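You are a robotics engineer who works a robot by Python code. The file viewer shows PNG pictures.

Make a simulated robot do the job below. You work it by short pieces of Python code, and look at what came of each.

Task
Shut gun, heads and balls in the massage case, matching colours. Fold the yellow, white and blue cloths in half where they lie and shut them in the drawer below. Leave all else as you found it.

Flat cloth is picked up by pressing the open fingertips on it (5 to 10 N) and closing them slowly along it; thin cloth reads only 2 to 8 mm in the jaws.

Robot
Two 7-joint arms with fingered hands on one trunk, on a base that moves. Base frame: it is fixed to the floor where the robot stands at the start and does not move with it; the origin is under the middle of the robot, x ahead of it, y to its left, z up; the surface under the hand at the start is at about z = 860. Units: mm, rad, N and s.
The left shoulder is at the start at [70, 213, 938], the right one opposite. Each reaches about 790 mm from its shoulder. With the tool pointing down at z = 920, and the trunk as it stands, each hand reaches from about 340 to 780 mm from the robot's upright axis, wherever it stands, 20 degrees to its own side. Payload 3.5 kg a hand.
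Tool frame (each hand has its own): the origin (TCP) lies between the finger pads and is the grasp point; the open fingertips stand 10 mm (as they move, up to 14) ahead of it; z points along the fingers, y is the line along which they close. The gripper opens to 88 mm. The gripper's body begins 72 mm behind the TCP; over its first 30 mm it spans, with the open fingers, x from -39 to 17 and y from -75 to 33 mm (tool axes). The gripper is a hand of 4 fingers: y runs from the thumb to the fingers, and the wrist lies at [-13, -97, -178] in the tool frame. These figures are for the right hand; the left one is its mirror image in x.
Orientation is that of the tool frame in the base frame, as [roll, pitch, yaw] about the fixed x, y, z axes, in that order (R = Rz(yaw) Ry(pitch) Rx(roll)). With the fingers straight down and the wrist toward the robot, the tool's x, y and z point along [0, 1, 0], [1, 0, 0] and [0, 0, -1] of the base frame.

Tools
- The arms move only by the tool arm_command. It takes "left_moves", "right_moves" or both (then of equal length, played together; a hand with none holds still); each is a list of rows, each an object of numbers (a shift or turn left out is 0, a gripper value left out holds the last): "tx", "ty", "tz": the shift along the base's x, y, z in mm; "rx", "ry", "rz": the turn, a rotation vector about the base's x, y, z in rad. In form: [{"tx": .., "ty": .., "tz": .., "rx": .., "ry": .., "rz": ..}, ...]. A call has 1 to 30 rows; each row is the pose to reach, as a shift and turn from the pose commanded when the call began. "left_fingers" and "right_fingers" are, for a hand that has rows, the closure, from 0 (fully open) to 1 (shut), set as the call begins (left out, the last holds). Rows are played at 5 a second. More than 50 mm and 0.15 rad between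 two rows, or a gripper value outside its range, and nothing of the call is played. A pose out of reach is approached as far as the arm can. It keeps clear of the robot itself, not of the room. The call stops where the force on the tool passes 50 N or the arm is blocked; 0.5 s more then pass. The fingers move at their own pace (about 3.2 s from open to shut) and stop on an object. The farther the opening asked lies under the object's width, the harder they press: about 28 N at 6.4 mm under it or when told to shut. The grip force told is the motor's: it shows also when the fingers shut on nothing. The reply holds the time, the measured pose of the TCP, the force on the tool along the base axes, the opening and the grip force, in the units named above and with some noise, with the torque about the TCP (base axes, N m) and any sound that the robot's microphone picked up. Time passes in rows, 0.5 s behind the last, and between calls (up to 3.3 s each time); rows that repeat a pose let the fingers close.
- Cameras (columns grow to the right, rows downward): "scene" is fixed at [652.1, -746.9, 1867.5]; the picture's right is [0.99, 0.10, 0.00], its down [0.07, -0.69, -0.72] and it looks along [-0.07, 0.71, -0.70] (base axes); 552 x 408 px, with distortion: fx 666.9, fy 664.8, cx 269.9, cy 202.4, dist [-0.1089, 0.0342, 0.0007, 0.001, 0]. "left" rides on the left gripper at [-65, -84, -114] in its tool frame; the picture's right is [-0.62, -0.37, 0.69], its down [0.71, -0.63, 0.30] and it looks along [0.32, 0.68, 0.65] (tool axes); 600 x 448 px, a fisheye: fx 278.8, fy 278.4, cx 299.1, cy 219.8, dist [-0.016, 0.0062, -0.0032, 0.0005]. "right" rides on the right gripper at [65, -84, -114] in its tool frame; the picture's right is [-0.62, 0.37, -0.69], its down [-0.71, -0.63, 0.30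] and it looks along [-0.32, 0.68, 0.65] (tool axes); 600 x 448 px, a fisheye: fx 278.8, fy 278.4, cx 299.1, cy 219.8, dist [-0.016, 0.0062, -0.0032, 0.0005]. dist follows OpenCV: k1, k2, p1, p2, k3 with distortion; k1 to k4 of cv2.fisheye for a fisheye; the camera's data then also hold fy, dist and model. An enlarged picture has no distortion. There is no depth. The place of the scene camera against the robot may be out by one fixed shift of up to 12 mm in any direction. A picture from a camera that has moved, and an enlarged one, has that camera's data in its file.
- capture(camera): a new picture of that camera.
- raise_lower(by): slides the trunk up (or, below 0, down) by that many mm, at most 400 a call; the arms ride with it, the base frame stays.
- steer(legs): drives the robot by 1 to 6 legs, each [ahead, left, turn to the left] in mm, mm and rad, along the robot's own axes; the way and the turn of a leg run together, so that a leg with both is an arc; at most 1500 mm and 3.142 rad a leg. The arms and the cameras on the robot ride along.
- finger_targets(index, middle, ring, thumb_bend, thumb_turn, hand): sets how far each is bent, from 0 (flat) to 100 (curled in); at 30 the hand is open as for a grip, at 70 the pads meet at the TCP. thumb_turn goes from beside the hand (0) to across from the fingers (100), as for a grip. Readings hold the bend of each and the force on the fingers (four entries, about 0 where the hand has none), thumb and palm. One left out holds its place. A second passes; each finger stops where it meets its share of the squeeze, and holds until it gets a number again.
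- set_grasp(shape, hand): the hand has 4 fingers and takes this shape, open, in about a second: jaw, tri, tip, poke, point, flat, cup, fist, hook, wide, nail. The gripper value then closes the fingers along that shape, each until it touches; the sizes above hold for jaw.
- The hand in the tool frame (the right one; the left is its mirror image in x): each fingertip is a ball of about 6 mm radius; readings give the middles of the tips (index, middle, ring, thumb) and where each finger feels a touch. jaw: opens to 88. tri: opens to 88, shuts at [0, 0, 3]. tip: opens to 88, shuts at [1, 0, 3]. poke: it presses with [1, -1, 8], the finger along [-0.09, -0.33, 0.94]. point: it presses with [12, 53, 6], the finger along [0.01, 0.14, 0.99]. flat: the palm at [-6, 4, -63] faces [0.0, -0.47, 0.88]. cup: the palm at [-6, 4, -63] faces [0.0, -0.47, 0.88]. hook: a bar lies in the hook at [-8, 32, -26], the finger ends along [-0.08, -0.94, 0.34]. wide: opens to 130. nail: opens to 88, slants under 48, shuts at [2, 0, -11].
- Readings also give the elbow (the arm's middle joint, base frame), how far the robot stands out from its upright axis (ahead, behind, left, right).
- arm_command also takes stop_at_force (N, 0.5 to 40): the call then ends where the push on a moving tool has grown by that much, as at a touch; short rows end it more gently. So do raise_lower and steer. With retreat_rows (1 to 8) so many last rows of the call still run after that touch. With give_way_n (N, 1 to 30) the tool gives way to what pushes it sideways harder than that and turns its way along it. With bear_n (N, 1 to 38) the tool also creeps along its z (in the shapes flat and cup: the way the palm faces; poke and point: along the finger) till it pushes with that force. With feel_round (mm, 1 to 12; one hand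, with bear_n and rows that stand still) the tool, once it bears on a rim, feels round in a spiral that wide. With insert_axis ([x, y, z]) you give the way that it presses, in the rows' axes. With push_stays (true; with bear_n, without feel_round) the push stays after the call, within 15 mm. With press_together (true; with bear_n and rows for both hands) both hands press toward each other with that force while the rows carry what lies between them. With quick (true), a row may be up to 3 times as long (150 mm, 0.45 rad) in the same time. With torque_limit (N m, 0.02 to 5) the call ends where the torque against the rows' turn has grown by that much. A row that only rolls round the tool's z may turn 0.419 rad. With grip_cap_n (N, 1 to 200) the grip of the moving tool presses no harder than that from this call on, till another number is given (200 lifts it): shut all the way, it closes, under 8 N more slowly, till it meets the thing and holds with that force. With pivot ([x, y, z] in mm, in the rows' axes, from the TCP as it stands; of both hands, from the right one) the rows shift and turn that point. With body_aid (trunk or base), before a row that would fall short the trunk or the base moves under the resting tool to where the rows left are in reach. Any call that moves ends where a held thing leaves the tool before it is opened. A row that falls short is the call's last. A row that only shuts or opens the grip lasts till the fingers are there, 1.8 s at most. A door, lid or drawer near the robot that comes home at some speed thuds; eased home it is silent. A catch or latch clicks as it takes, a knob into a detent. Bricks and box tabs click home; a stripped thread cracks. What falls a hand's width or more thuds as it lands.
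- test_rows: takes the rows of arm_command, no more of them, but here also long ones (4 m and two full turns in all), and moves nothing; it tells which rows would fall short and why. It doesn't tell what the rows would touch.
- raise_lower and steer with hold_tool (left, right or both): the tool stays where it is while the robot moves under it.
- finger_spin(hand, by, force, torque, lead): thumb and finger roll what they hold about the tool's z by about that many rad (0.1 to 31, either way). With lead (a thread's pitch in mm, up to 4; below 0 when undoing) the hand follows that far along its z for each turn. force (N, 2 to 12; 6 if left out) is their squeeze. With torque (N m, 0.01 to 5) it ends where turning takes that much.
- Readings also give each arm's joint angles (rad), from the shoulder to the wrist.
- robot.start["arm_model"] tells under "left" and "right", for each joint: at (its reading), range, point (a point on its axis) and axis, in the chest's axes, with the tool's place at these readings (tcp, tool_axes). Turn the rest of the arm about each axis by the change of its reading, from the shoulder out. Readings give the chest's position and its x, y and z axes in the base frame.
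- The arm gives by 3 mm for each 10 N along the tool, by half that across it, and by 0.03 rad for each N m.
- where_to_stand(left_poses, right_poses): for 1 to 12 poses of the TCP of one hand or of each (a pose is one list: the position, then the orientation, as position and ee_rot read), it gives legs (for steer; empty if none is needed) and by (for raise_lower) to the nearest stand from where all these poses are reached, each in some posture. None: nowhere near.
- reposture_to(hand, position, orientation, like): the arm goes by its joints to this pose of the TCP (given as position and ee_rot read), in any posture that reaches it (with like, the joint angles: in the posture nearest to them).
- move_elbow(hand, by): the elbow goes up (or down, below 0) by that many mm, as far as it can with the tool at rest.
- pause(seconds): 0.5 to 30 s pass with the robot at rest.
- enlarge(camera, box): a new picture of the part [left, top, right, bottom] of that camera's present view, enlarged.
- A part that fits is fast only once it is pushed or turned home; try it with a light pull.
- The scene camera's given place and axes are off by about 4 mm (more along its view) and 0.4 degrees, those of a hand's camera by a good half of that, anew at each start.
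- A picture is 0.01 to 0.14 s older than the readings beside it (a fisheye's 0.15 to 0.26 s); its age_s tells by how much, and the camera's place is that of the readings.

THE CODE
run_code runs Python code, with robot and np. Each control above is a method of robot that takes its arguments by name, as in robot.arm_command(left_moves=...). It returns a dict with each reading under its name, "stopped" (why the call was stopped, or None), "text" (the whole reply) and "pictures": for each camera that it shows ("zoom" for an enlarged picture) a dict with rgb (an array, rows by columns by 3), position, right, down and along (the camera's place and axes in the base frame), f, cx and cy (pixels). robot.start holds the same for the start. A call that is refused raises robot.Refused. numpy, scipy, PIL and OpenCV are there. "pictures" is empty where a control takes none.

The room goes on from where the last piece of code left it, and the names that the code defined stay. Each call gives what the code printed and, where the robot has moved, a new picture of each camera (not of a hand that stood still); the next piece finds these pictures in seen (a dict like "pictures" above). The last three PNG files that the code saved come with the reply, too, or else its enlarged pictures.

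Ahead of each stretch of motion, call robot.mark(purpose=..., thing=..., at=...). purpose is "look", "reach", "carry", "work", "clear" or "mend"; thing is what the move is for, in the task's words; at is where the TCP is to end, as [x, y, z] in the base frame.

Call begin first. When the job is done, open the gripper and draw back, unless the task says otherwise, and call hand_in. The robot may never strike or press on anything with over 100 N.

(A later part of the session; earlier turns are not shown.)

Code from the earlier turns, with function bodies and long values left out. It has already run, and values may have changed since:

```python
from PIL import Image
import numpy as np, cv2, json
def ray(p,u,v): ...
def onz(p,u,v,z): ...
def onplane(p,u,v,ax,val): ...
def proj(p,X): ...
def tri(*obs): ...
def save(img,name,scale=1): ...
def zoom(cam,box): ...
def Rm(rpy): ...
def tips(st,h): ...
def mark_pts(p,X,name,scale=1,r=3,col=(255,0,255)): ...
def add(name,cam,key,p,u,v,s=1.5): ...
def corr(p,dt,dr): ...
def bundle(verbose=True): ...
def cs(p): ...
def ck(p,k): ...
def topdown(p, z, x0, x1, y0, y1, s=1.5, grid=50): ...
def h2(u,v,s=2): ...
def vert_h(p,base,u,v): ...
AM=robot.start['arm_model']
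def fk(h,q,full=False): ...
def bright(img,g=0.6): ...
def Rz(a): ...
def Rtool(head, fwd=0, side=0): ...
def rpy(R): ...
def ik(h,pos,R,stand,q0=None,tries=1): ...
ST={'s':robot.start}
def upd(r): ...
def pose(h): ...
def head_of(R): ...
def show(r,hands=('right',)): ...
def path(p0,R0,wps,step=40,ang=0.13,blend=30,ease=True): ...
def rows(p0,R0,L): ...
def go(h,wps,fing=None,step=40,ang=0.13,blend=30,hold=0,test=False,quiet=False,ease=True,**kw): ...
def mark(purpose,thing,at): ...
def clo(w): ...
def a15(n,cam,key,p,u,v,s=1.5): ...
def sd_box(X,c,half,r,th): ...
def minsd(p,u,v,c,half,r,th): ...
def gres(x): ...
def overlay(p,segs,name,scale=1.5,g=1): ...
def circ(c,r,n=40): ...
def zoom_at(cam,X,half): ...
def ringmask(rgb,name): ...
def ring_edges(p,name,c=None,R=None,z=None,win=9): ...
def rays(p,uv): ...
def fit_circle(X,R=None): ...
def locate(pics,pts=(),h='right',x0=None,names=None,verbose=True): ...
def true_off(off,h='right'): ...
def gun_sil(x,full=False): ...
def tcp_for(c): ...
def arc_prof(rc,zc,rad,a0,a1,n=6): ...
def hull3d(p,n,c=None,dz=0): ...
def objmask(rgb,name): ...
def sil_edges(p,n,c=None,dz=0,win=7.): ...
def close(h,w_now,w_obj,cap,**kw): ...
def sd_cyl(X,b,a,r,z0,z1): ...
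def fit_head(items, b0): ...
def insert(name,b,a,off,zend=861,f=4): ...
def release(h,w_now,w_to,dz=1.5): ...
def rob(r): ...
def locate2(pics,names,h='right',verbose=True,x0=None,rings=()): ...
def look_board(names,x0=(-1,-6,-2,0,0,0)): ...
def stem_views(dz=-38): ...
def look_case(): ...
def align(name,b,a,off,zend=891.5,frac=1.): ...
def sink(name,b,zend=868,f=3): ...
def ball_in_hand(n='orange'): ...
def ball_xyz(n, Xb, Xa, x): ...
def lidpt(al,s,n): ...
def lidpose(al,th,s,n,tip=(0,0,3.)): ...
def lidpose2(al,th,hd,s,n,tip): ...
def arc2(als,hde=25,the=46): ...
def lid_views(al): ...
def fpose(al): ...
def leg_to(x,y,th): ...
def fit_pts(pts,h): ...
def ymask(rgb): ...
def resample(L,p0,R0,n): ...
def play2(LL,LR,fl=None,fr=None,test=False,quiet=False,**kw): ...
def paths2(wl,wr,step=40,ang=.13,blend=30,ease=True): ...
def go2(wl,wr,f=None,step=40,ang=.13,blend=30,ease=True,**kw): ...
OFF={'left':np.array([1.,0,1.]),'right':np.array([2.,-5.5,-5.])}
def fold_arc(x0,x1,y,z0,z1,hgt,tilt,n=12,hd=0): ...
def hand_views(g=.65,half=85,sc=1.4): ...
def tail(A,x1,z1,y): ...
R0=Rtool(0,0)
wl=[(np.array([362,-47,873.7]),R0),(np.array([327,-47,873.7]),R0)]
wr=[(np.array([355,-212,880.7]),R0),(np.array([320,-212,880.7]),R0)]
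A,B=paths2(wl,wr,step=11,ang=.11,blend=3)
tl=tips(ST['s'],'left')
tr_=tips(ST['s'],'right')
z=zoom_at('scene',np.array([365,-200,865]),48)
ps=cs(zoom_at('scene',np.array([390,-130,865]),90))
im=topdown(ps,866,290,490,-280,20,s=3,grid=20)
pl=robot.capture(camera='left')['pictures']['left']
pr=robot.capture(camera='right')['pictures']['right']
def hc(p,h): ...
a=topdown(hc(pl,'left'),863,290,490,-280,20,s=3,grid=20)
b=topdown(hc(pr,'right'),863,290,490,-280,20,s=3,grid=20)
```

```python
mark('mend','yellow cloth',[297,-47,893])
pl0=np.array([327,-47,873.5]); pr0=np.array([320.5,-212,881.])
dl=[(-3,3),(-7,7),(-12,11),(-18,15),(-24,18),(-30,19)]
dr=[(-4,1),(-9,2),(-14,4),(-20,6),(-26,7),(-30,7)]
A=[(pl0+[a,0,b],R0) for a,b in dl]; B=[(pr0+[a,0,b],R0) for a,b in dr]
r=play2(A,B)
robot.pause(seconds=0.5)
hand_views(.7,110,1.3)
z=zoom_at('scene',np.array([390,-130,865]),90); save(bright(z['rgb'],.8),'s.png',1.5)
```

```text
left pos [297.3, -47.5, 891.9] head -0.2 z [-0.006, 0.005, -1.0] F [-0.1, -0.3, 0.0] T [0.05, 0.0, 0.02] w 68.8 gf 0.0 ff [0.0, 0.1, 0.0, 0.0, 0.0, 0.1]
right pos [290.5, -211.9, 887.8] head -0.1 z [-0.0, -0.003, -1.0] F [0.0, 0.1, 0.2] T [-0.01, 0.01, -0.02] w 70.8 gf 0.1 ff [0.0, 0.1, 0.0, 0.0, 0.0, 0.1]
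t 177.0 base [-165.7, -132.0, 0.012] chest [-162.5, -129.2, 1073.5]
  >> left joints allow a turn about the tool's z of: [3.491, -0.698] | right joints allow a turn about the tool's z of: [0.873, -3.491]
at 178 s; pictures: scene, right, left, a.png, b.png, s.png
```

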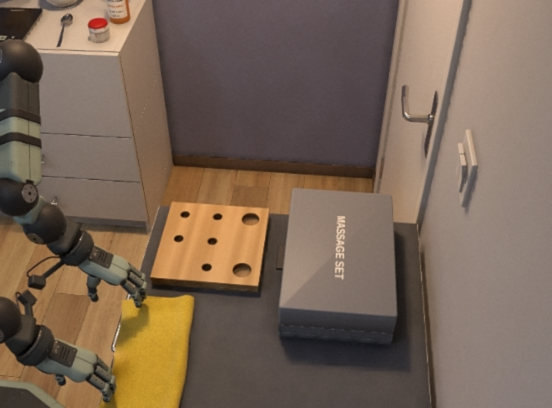

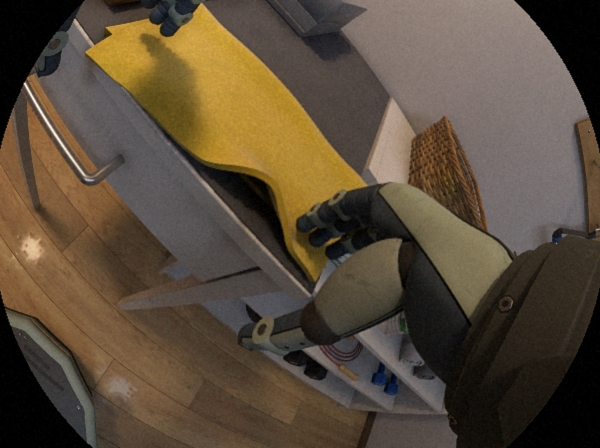

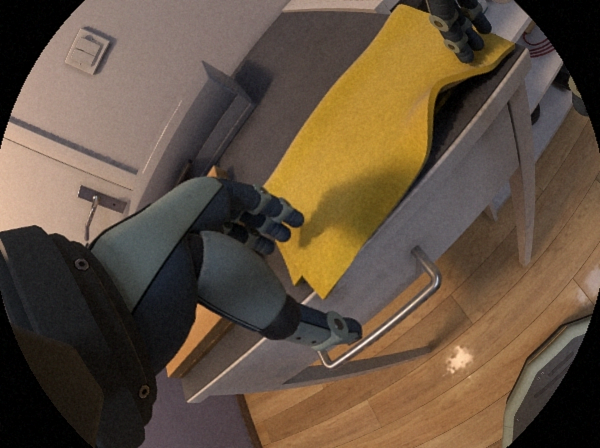

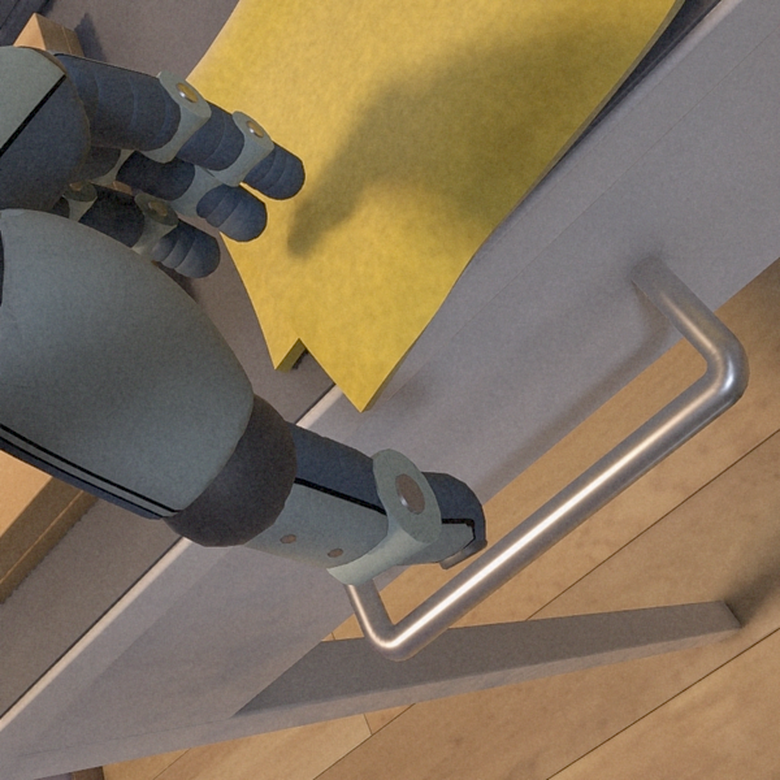

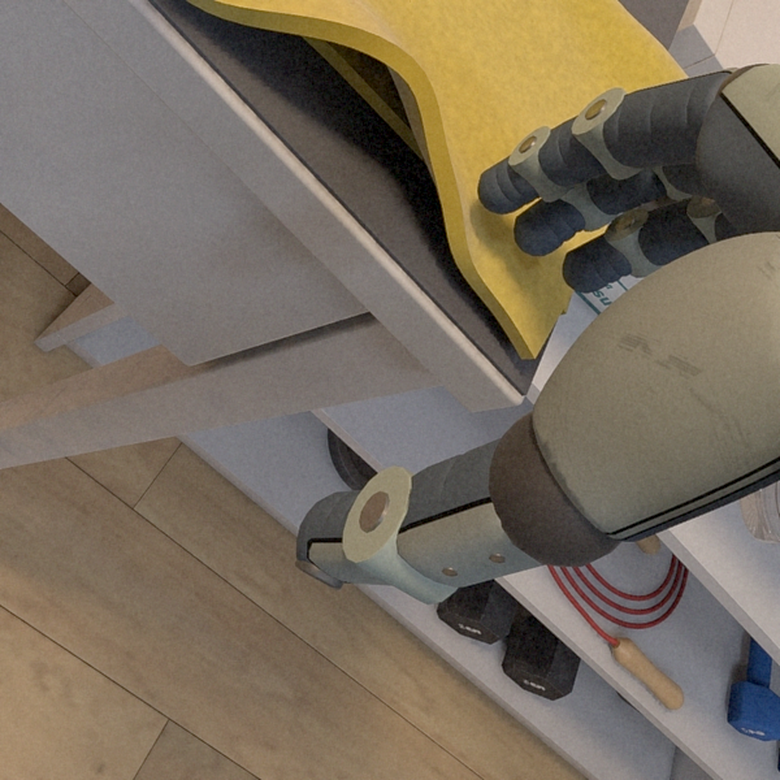

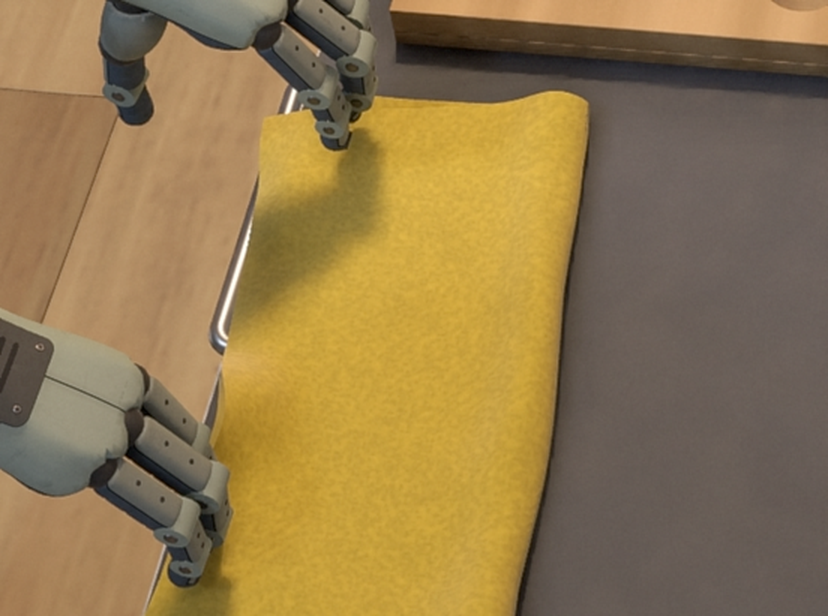

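```python
ps=cs(zoom_at('scene',np.array([390,-130,865]),90))
im=topdown(ps,864,280,480,-280,20,s=3,grid=20); im.save('s.png')
pl=robot.capture(camera='left')['pictures']['left']; pr=robot.capture(camera='right')['pictures']['right']
a=topdown(hc(pl,'left'),862,280,480,-280,20,s=3,grid=20); Image.fromarray(bright(np.array(a),.75)).save('a.png')
b=topdown(hc(pr,'right'),862,280,480,-280,20,s=3,grid=20); Image.fromarray(bright(np.array(b),.75)).save('b.png')
```

```text
at 178 s; pictures: s.png, a.png, b.png
```

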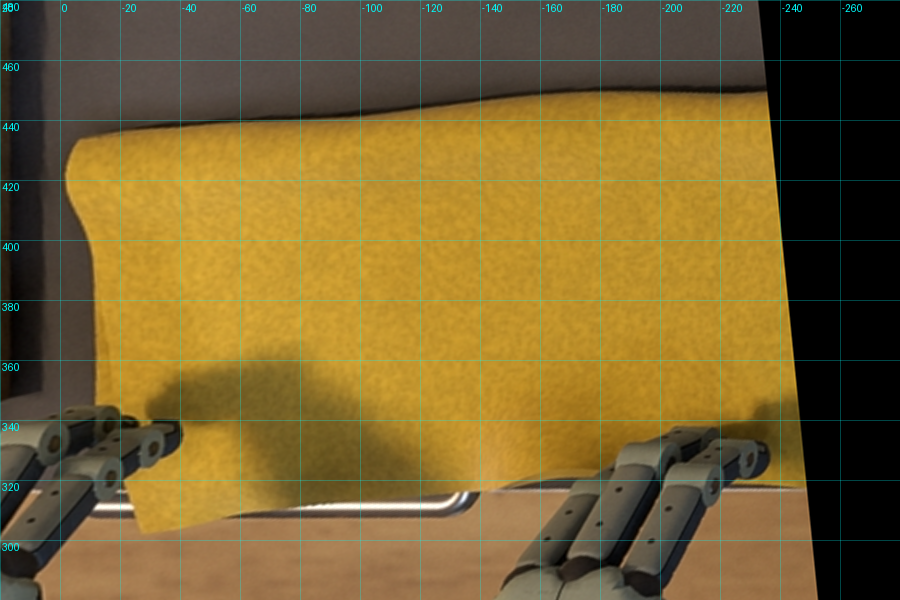

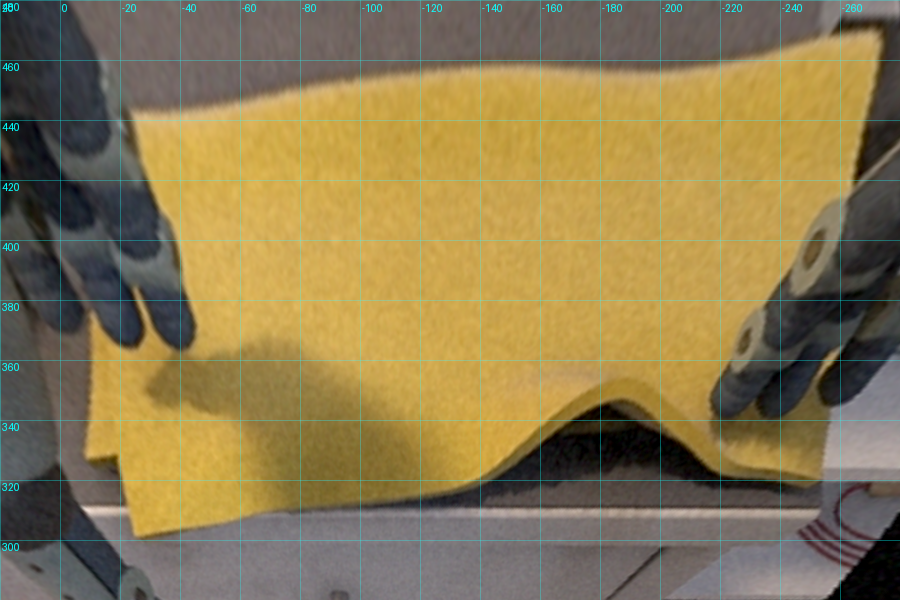

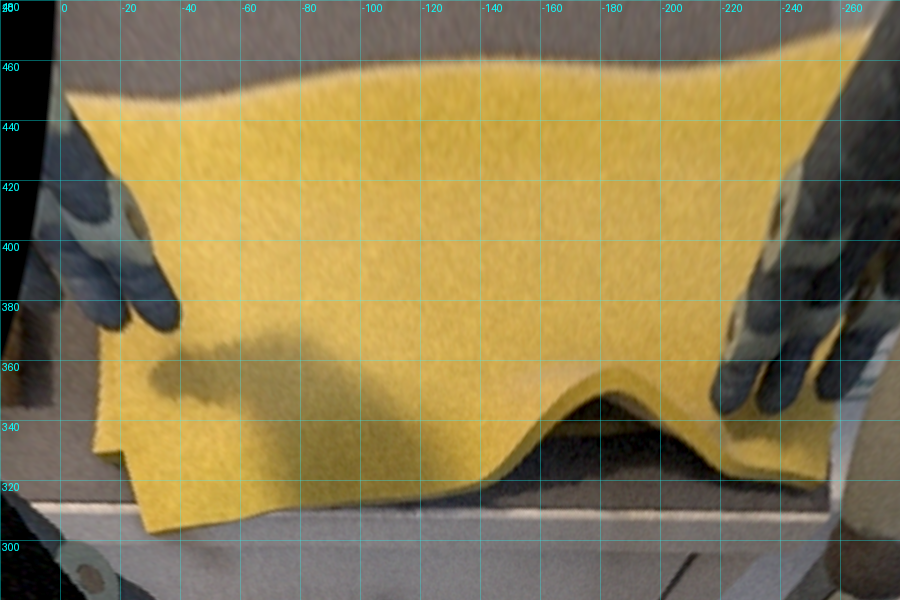

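```python
mark('work','yellow cloth',[346,-39,873])
wl=[(np.array([314,-51,888.]),R0),(np.array([322,-53,876.5]),R0)]
wr=[(np.array([318,-212,892.]),R0),(np.array([329,-212,883.]),R0)]
A,B=paths2(wl,wr,step=20,ang=.11,blend=8)
r=play2(A,B,quiet=True)
pl0,_=pose('left'); pr0,_=pose('right')
ts=[0,0,0,.1,.3,.55,.8,1.0]
lm=[dict(tx=24*t,ty=14*t) for t in ts]; rm=[dict(tx=19*t,ty=0*t) for t in ts]
r=upd(robot.arm_command(left_moves=lm,right_moves=rm,bear_n=2)); show(r,('left','right'))
robot.pause(seconds=0.5)
ps=cs(zoom_at('scene',np.array([390,-130,865]),90))
im=topdown(ps,864,280,480,-280,20,s=3,grid=20); im.save('s.png')
pl=robot.capture(camera='left')['pictures']['left']; pr=robot.capture(camera='right')['pictures']['right']
a=topdown(hc(pl,'left'),862,280,480,-280,20,s=3,grid=20); Image.fromarray(bright(np.array(a),.75)).save('a.png')
b=topdown(hc(pr,'right'),862,280,480,-280,20,s=3,grid=20); Image.fromarray(bright(np.array(b),.75)).save('b.png')
```

```text
left pos [345.5, -39.0, 871.9] head 0.0 z [0.006, 0.002, -1.0] F [-1.1, -0.8, 1.5] T [0.04, -0.03, 0.02] w 68.0 gf 0.2 ff [0.1, 0.1, 0.0, 0.1, 0.0, 0.0]
right pos [347.5, -211.5, 878.1] head 0.4 z [0.0, -0.002, -1.0] F [-0.8, 0.1, 1.4] T [0.03, -0.01, 0.03] w 69.6 gf 0.2 ff [0.1, 0.0, 0.1, 0.0, 0.0, 0.1]
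t 181.5 base [-165.7, -132.0, 0.012] chest [-162.8, -129.2, 1073.5]
  >> left joints allow a turn about the tool's z of: [3.84, -0.873] | right joints allow a turn about the tool's z of: [0.873, -4.189]
at 182 s; pictures: scene, right, left, s.png, a.png, b.png
```

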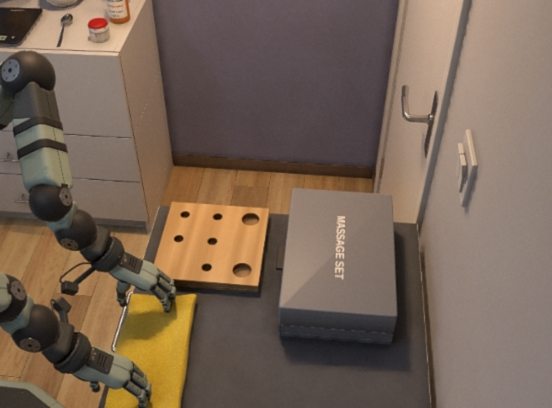

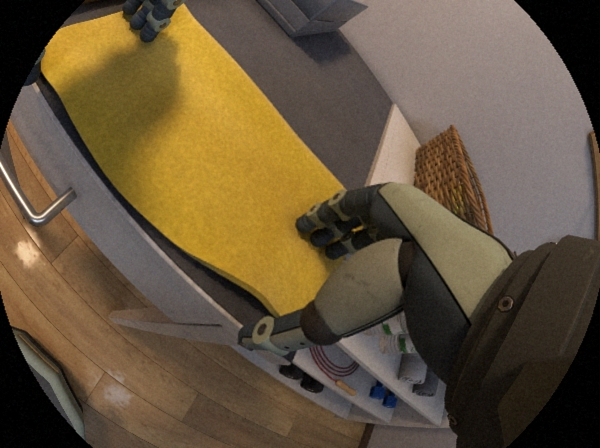

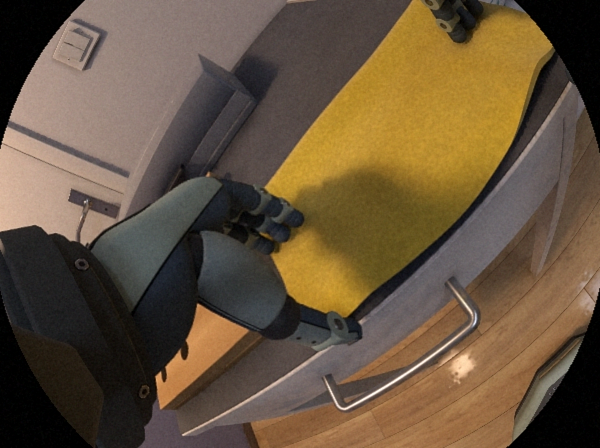

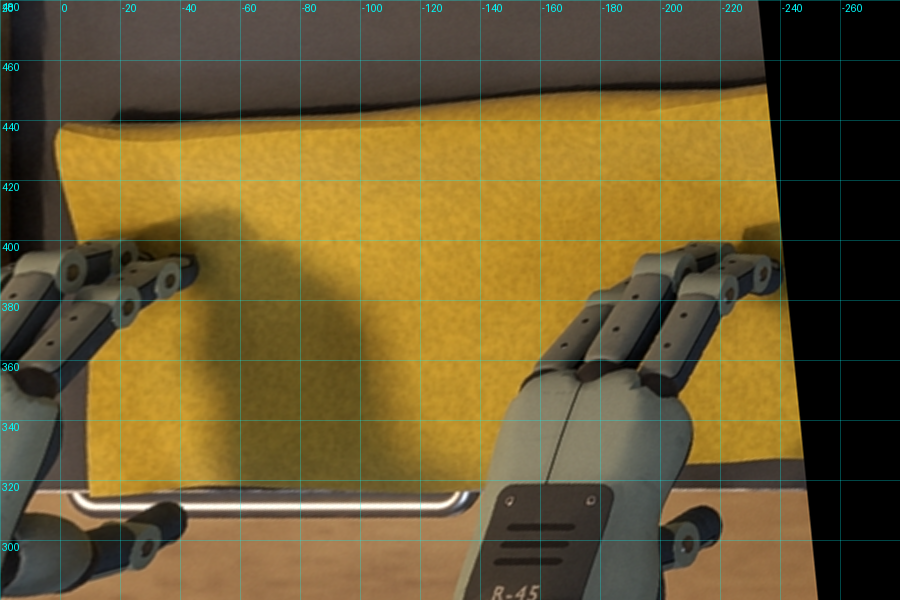

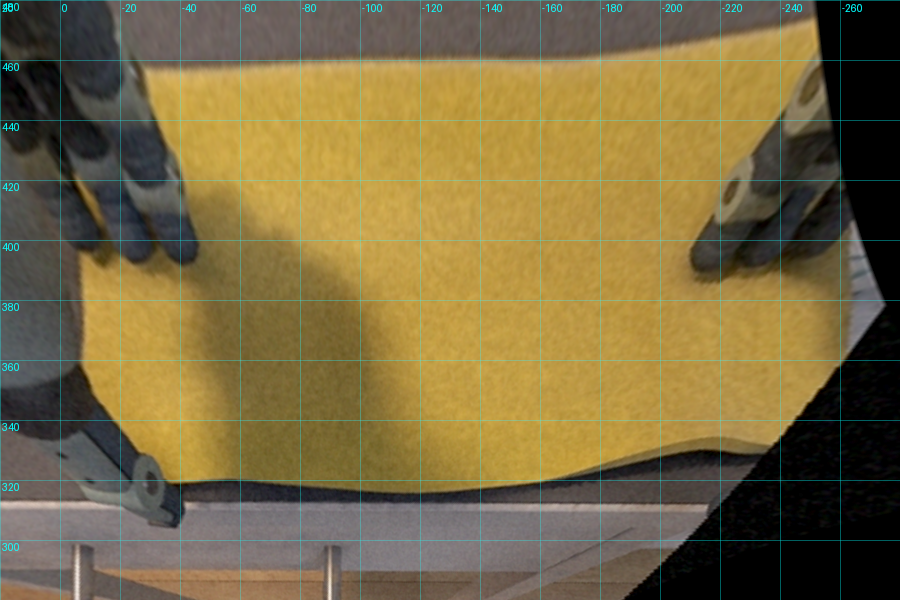

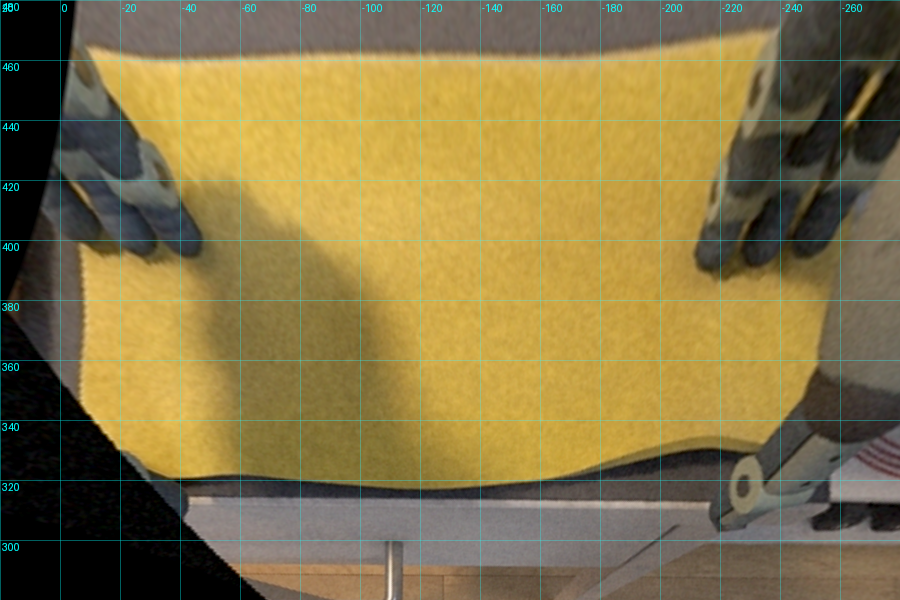

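```python
mark('work','yellow cloth',[358,-39,872])
ts=[0,0,.15,.4,.7,1.0]
lm=[dict(tx=13*t,ty=-1*t) for t in ts]; rm=[dict(tx=13*t,ty=-1*t) for t in ts]
r=upd(robot.arm_command(left_moves=lm,right_moves=rm,bear_n=4)); show(r,('left','right'))
robot.pause(seconds=0.5)
def three(x0=280,x1=480,y0=-280,y1=20,z=862,s=3):
    ps=cs(zoom_at('scene',np.array([(x0+x1)/2,(y0+y1)/2,z]),90))
    im=topdown(ps,z+2,x0,x1,y0,y1,s=s,grid=20); im.save('s.png')
    pl=robot.capture(camera='left')['pictures']['left']; pr=robot.capture(camera='right')['pictures']['right']
    a=topdown(hc(pl,'left'),z,x0,x1,y0,y1,s=s,grid=20); Image.fromarray(bright(np.array(a),.75)).save('a.png')
    b=topdown(hc(pr,'right'),z,x0,x1,y0,y1,s=s,grid=20); Image.fromarray(bright(np.array(b),.75)).save('b.png')
three()
```

```text
left pos [357.4, -39.3, 870.6] head 0.0 z [0.009, 0.004, -1.0] F [-2.6, -0.6, 3.6] T [0.06, -0.09, 0.03] w 68.8 gf 0.1 ff [0.0, 0.0, 0.1, 0.0, 0.1, 0.1]
right pos [360.0, -212.1, 876.8] head 0.4 z [0.004, -0.002, -1.0] F [-2.5, -0.1, 3.3] T [0.02, -0.1, 0.01] w 70.0 gf 0.2 ff [0.1, 0.0, 0.0, 0.0, 0.0, 0.0]
t 183.7 base [-165.7, -132.0, 0.012] chest [-164.0, -129.3, 1073.6]
  >> left joints allow a turn about the tool's z of: [4.014, -0.873] | right joints allow a turn about the tool's z of: [0.873, -4.363]
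at 184 s; pictures: scene, right, left, s.png, a.png, b.png
```

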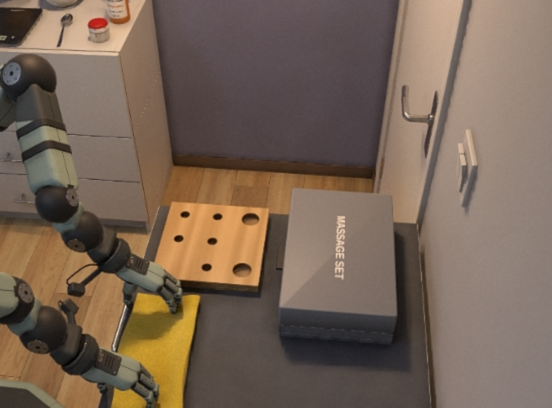

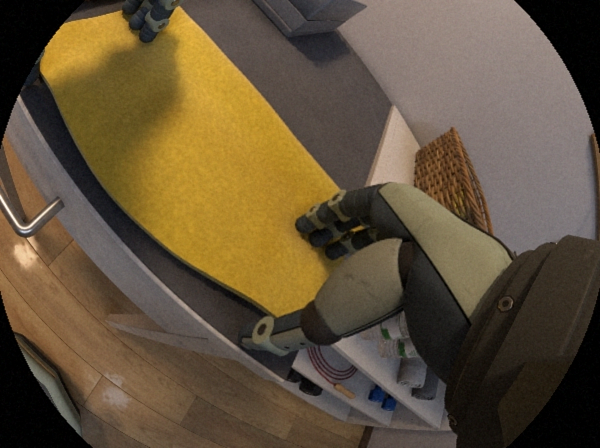

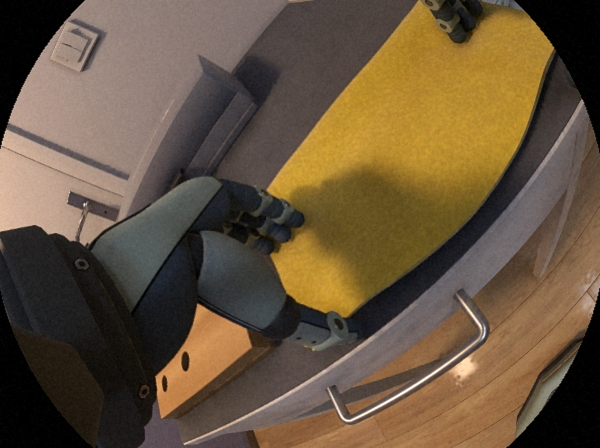

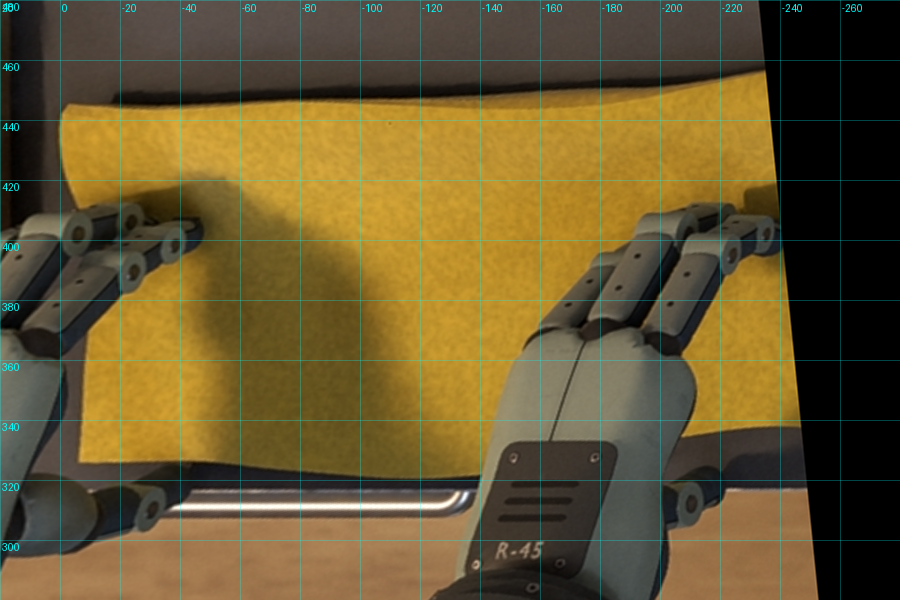

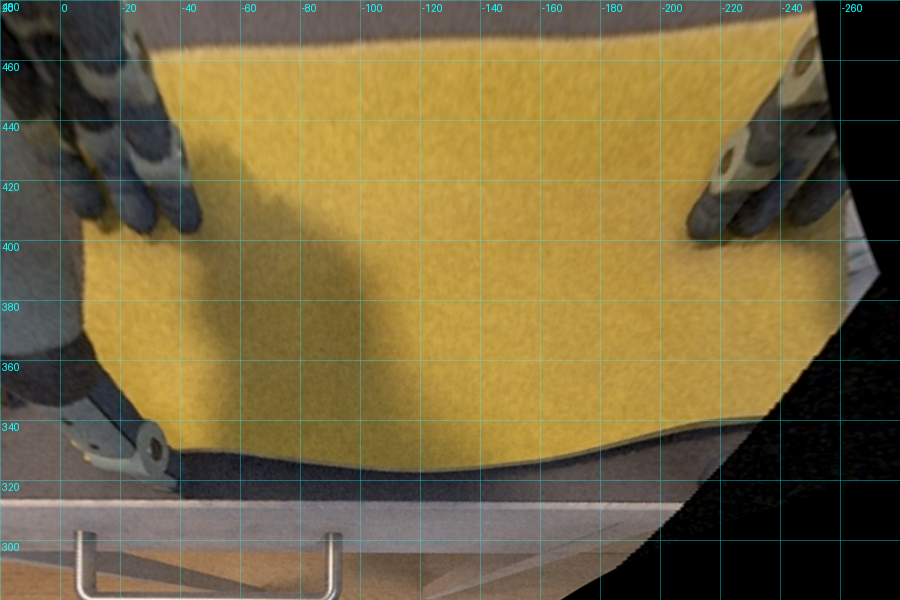

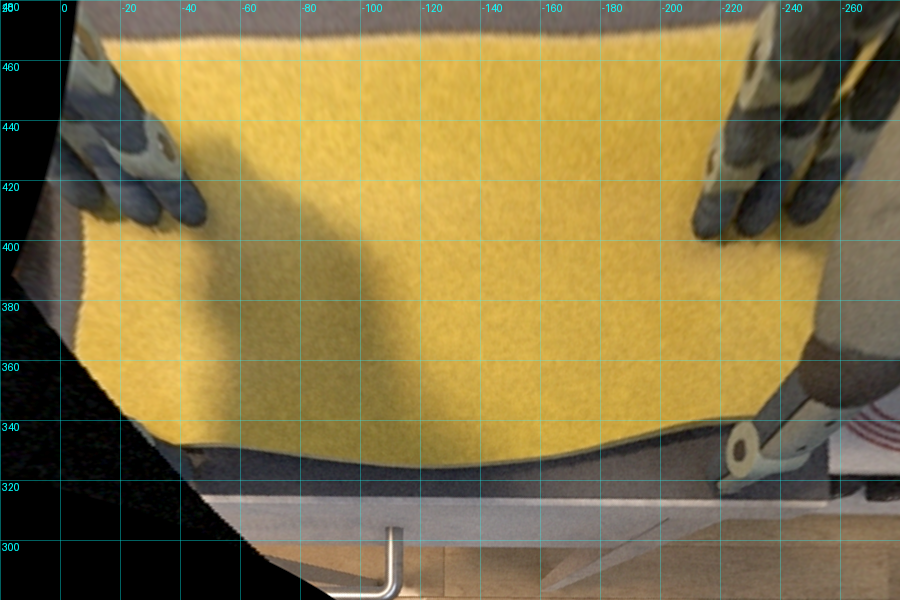

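```python
zl=zoom('left',[300,230,520,448]); zr=zoom('right',[0,110,230,340])
save(bright(zl['rgb'],.7),'a.png',1.5); save(bright(zr['rgb'],.7),'b.png',1.5)
print(zl['rgb'].shape,zr['rgb'].shape)
print(ST['s']['stands out'])
```

```text
(600, 600, 3) (600, 600, 3)
[590.0, 260.0, 340.0, 280.0]
at 184 s; pictures: a.png, b.png
```

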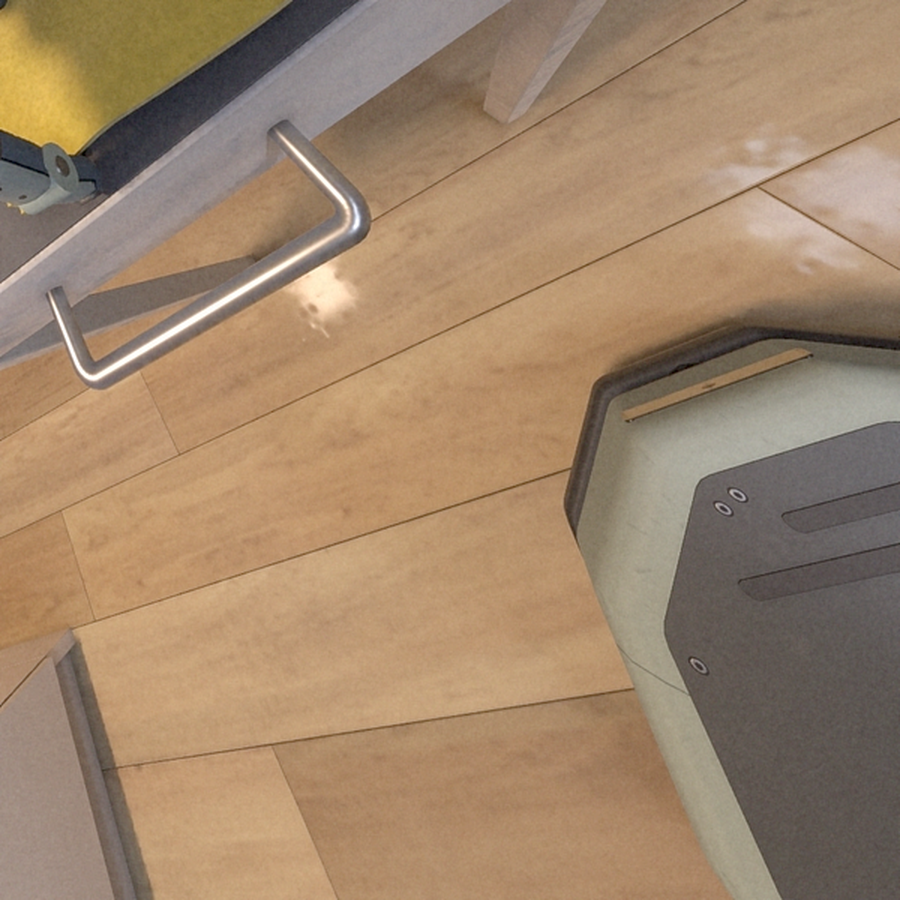

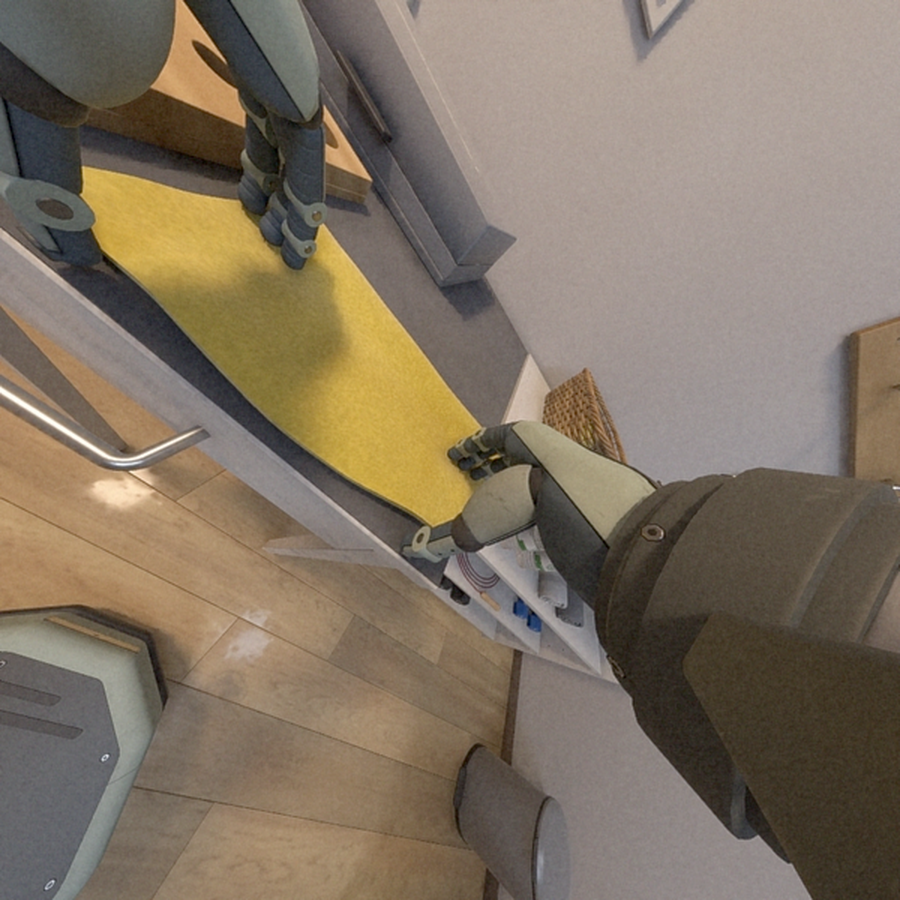

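```python
L_=hc(zl,'left'); R_=hc(zr,'right'); s=1.5
print('post R',tri((L_,*h2(280,130,s)),(R_,*h2(203,434,s))))
print('corner R',tri((L_,*h2(355,222,s)),(R_,*h2(122,462,s))))
for z in (778,782): print(z,'postL',onz(L_,*h2(54,292,s),z).round(1),'cornerL',onz(L_,*h2(95,375,s),z).round(1),'mid',onz(L_,*h2(230,298,s),z).round(1),'cornerR',onz(L_,*h2(355,222,s),z).round(1))
for uv in [(478,744),(455,800),(470,845),(520,655),(500,745),(487,895),(437,597),(495,637)]:
    print(uv,onz(R_,*h2(*uv,s),0).round())
print('bin top', [onplane(R_,*h2(*uv,s),1,-1380).round() for uv in [(548,797),(535,860),(568,850)]])
print('chest',[onz(L_,*h2(*uv,s),0).round() for uv in [(75,630),(135,898)]], 'leg',onz(L_,*h2(505,120,s),0).round())
print('base',[onz(L_,*h2(*uv,s),40).round() for uv in [(595,382),(745,328),(565,515)]])
```

```text
post R (array([323.8, -79.3, 756.9]), [1.0, 1.0])
corner R (array([284.8, -76.4, 765.6]), [1.8, 1.8])
778 postL [319.8  56.9 778. ] cornerL [284.   53.2 778. ] mid [282.5 -22.7 778. ] cornerR [282.6 -78.  778. ]
782 postL [318.9  53.8 782. ] cornerL [283.8  50.1 782. ] mid [282.4 -24.3 782. ] cornerR [282.4 -78.5 782. ]
(478, 744) [  139. -1567.     0.]
(455, 800) [  -21. -1479.    -0.]
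(470, 845) [ -108. -1631.     0.]
(520, 655) [  554. -1848.     0.]
(500, 745) [  167. -1752.     0.]
(487, 895) [ -203. -1796.     0.]
(437, 597) [  525. -1009.     0.]
(495, 637) [  546. -1551.     0.]
bin top [array([  160., -1380.,   420.]), array([   39., -1380.,   388.]), array([  100., -1380.,   481.])]
chest [array([ 22., 921.,   0.]), array([-220.,  960.,    0.])] leg [ 320. -238.    0.]
base [array([ 79., -55.,  40.]), array([  77., -199.,   40.]), array([ 1., 74., 40.])]
at 184 s; pictures: none, as the robot has not moved
```

```python
rgL=np.array(AM['left']['range']); print(rgL.round(2).tolist()); print(ST['s']['left_joint angles'],ST['s']['right_joint angles'])
q0=np.array(ST['s']['left_joint angles'])
for bx in (-260,-330,-400):
  for by in (-132,-230):
    for cz in (1073,1170):
      out=[]
      for tilt in (25,45):
        q=q0.copy(); res=[]
        for x in (283,200,120,60,0):
            e,q=ik('left',[x,-13,776],Rtool(0,tilt),(bx,by,0,cz),q)
            m=np.min(np.minimum(q-rgL[:,0],rgL[:,1]-q))
            res.append('%.0f/%.2f'%(e,m))
        out.append((tilt,res))
      print(bx,by,cz,out)
```

```text
[[-1.15, 2.97], [-0.4, 2.57], [-2.57, 2.57], [0.03, 2.51], [-1.47, 1.47], [-2.01, 2.01], [-3.0, 3.0]]
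[2.203, 0.274, 0.869, 1.925, 0.899, 0.251, -0.007] [2.41, 0.058, 0.552, 1.953, 0.56, 0.136, 0.147]
-260 -132 1073 [(25, ['0/0.54', '0/0.05', '37/0.05', '72/0.05', '111/0.05']), (45, ['0/0.41', '0/0.11', '29/0.05', '62/0.05', '102/0.05'])]
-260 -132 1170 [(25, ['0/0.43', '0/0.53', '0/0.27', '0/0.05', '28/0.05']), (45, ['0/0.41', '0/0.13', '25/0.05', '55/0.05', '85/0.05'])]
-260 -230 1073 [(25, ['0/0.48', '0/0.15', '15/0.05', '42/0.05', '52/0.05']), (45, ['0/0.43', '0/0.10', '28/0.05', '65/0.05', '106/0.05'])]
-260 -230 1170 [(25, ['0/0.46', '0/0.34', '0/0.27', '0/0.08', '27/0.05']), (45, ['0/0.41', '0/0.14', '25/0.05', '56/0.05', '86/0.05'])]
-330 -132 1073 [(25, ['0/0.57', '0/0.50', '4/0.05', '33/0.05', '66/0.05']), (45, ['0/0.38', '0/0.37', '0/0.08', '24/0.05', '56/0.05'])]
-330 -132 1170 [(25, ['0/0.43', '0/0.53', '0/0.50', '0/0.31', '0/0.09']), (45, ['0/0.29', '0/0.39', '0/0.11', '19/0.05', '50/0.05'])]
-330 -230 1073 [(25, ['0/0.76', '0/0.44', '0/0.09', '9/0.05', '39/0.05']), (45, ['0/0.29', '0/0.40', '0/0.10', '23/0.05', '58/0.05'])]
-330 -230 1170 [(25, ['0/0.61', '0/0.55', '0/0.32', '0/0.21', '0/0.11']), (45, ['0/0.33', '0/0.39', '0/0.12', '20/0.05', '51/0.05'])]
-400 -132 1073 [(25, ['0/0.53', '0/0.61', '0/0.47', '0/0.05', '28/0.05']), (45, ['0/0.33', '0/0.47', '0/0.34', '0/0.13', '19/0.05'])]
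-400 -132 1170 [(25, ['0/0.43', '0/0.50', '0/0.58', '0/0.52', '0/0.35']), (45, ['0/0.31', '0/0.37', '0/0.36', '0/0.16', '14/0.05'])]
-400 -230 1073 [(25, ['0/0.76', '0/0.71', '0/0.40', '0/0.17', '2/0.05']), (45, ['0/0.41', '0/0.38', '0/0.35', '0/0.15', '18/0.05'])]
-400 -230 1170 [(25, ['0/0.64', '0/0.70', '0/0.61', '0/0.37', '0/0.18']), (45, ['0/0.39', '0/0.39', '0/0.36', '0/0.16', '15/0.05'])]
at 184 s; pictures: none, as the robot has not moved
```

```python
mark('clear','yellow cloth',[357,-39,968])
r=upd(robot.raise_lower(by=97)); 
zs=cs(zoom_at('scene',np.array([390,-130,865]),90))
mark('reach','drawer',[193,-97,968])
r=upd(robot.steer(legs=[leg_to(-330,-190,0)])); show(r,('left','right'))
robot.pause(seconds=0.5)
three(x0=280,x1=480,y0=-280,y1=20)
```

```text
left pos [198.6, -103.7, 966.5] head -0.7 z [0.006, 0.002, -1.0] F [-0.5, -1.0, -0.3] T [0.1, -0.06, 0.07] w 70.4 gf 0.0 ff [0.1, 0.1, 0.0, 0.1, 0.0, 0.1]
right pos [198.6, -276.1, 972.5] head -0.4 z [-0.001, -0.002, -1.0] F [0.2, -0.3, 0.2] T [0.05, 0.04, 0.03] w 70.8 gf 0.1 ff [0.0, 0.1, 0.1, 0.0, 0.0, 0.0]
t 188.1 base [-330.7, -185.1, -0.005] chest [-323.7, -186.5, 1169.6]
at 189 s; pictures: scene, right, left, s.png, a.png, b.png
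```

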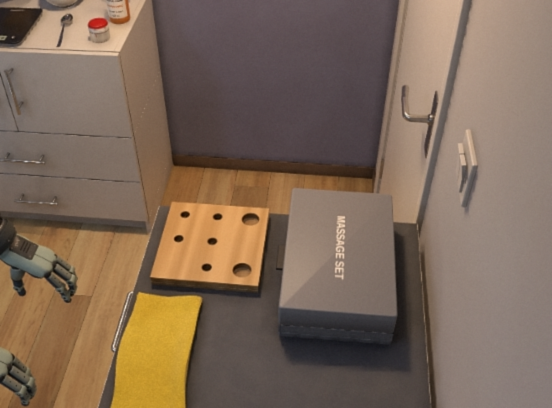

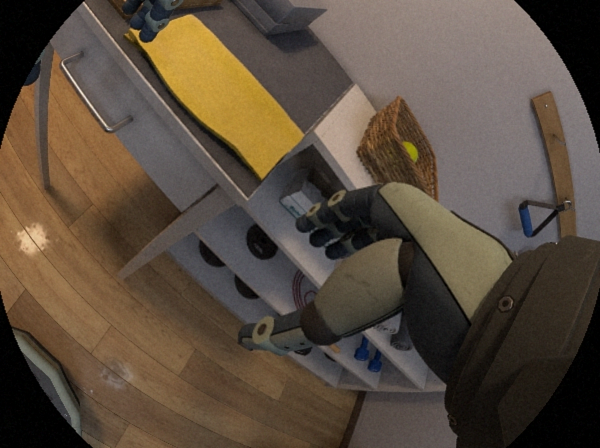

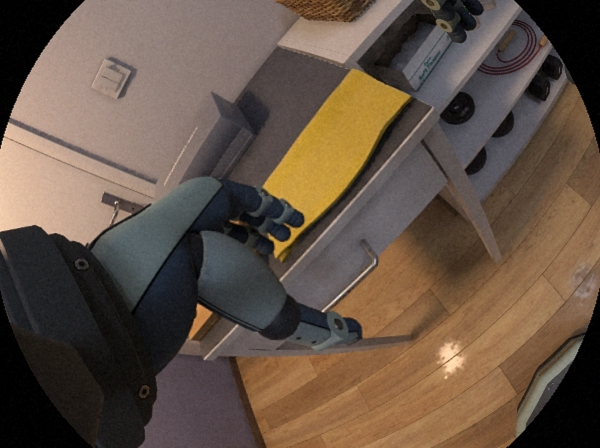

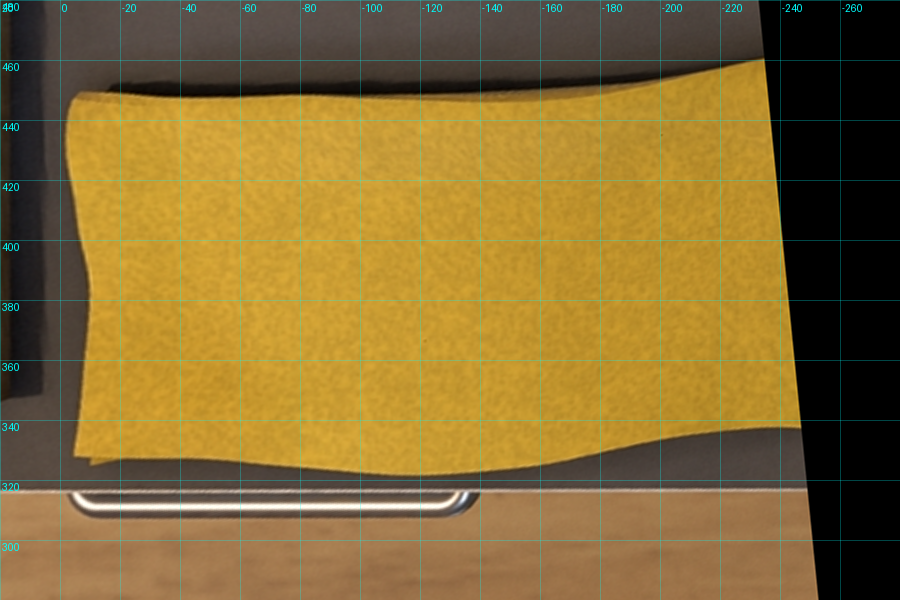

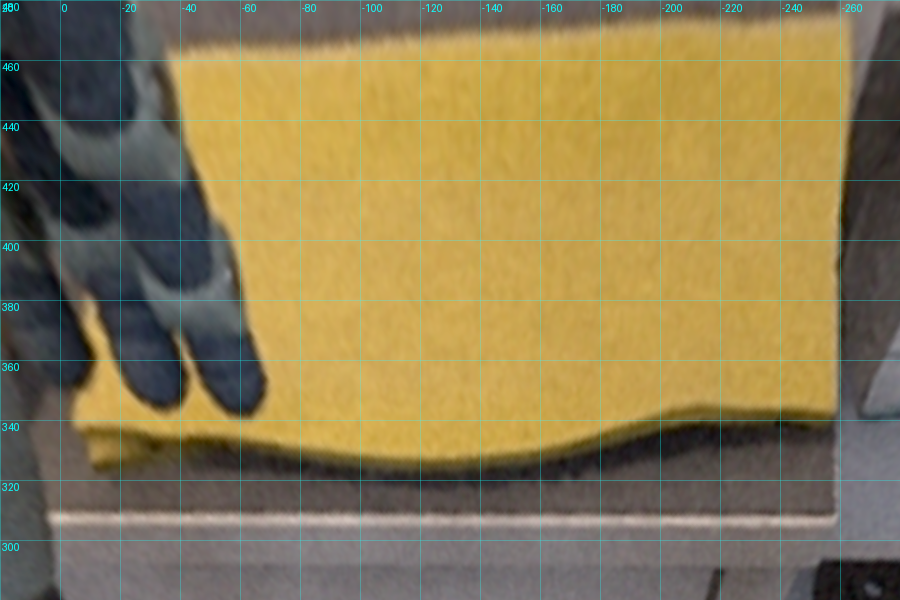

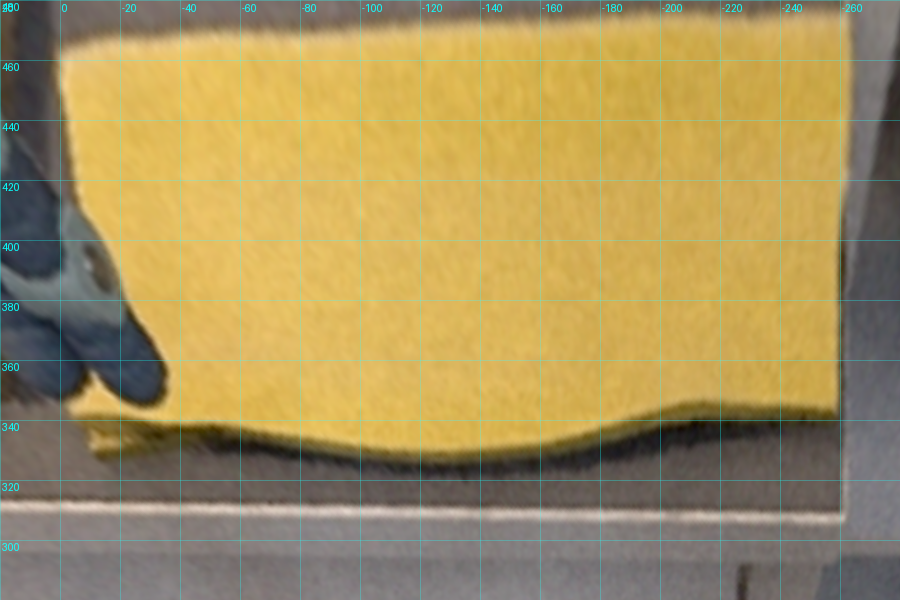

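```python
zl2=zoom_at('left',np.array([300,-80,776]),80); zr2=zoom_at('right',np.array([300,-30,776]),75)
save(bright(zl2['rgb'],.7),'a.png',1.5); save(bright(zr2['rgb'],.7),'b.png',1.5)
```

```text
at 189 s; pictures: a.png, b.png
```

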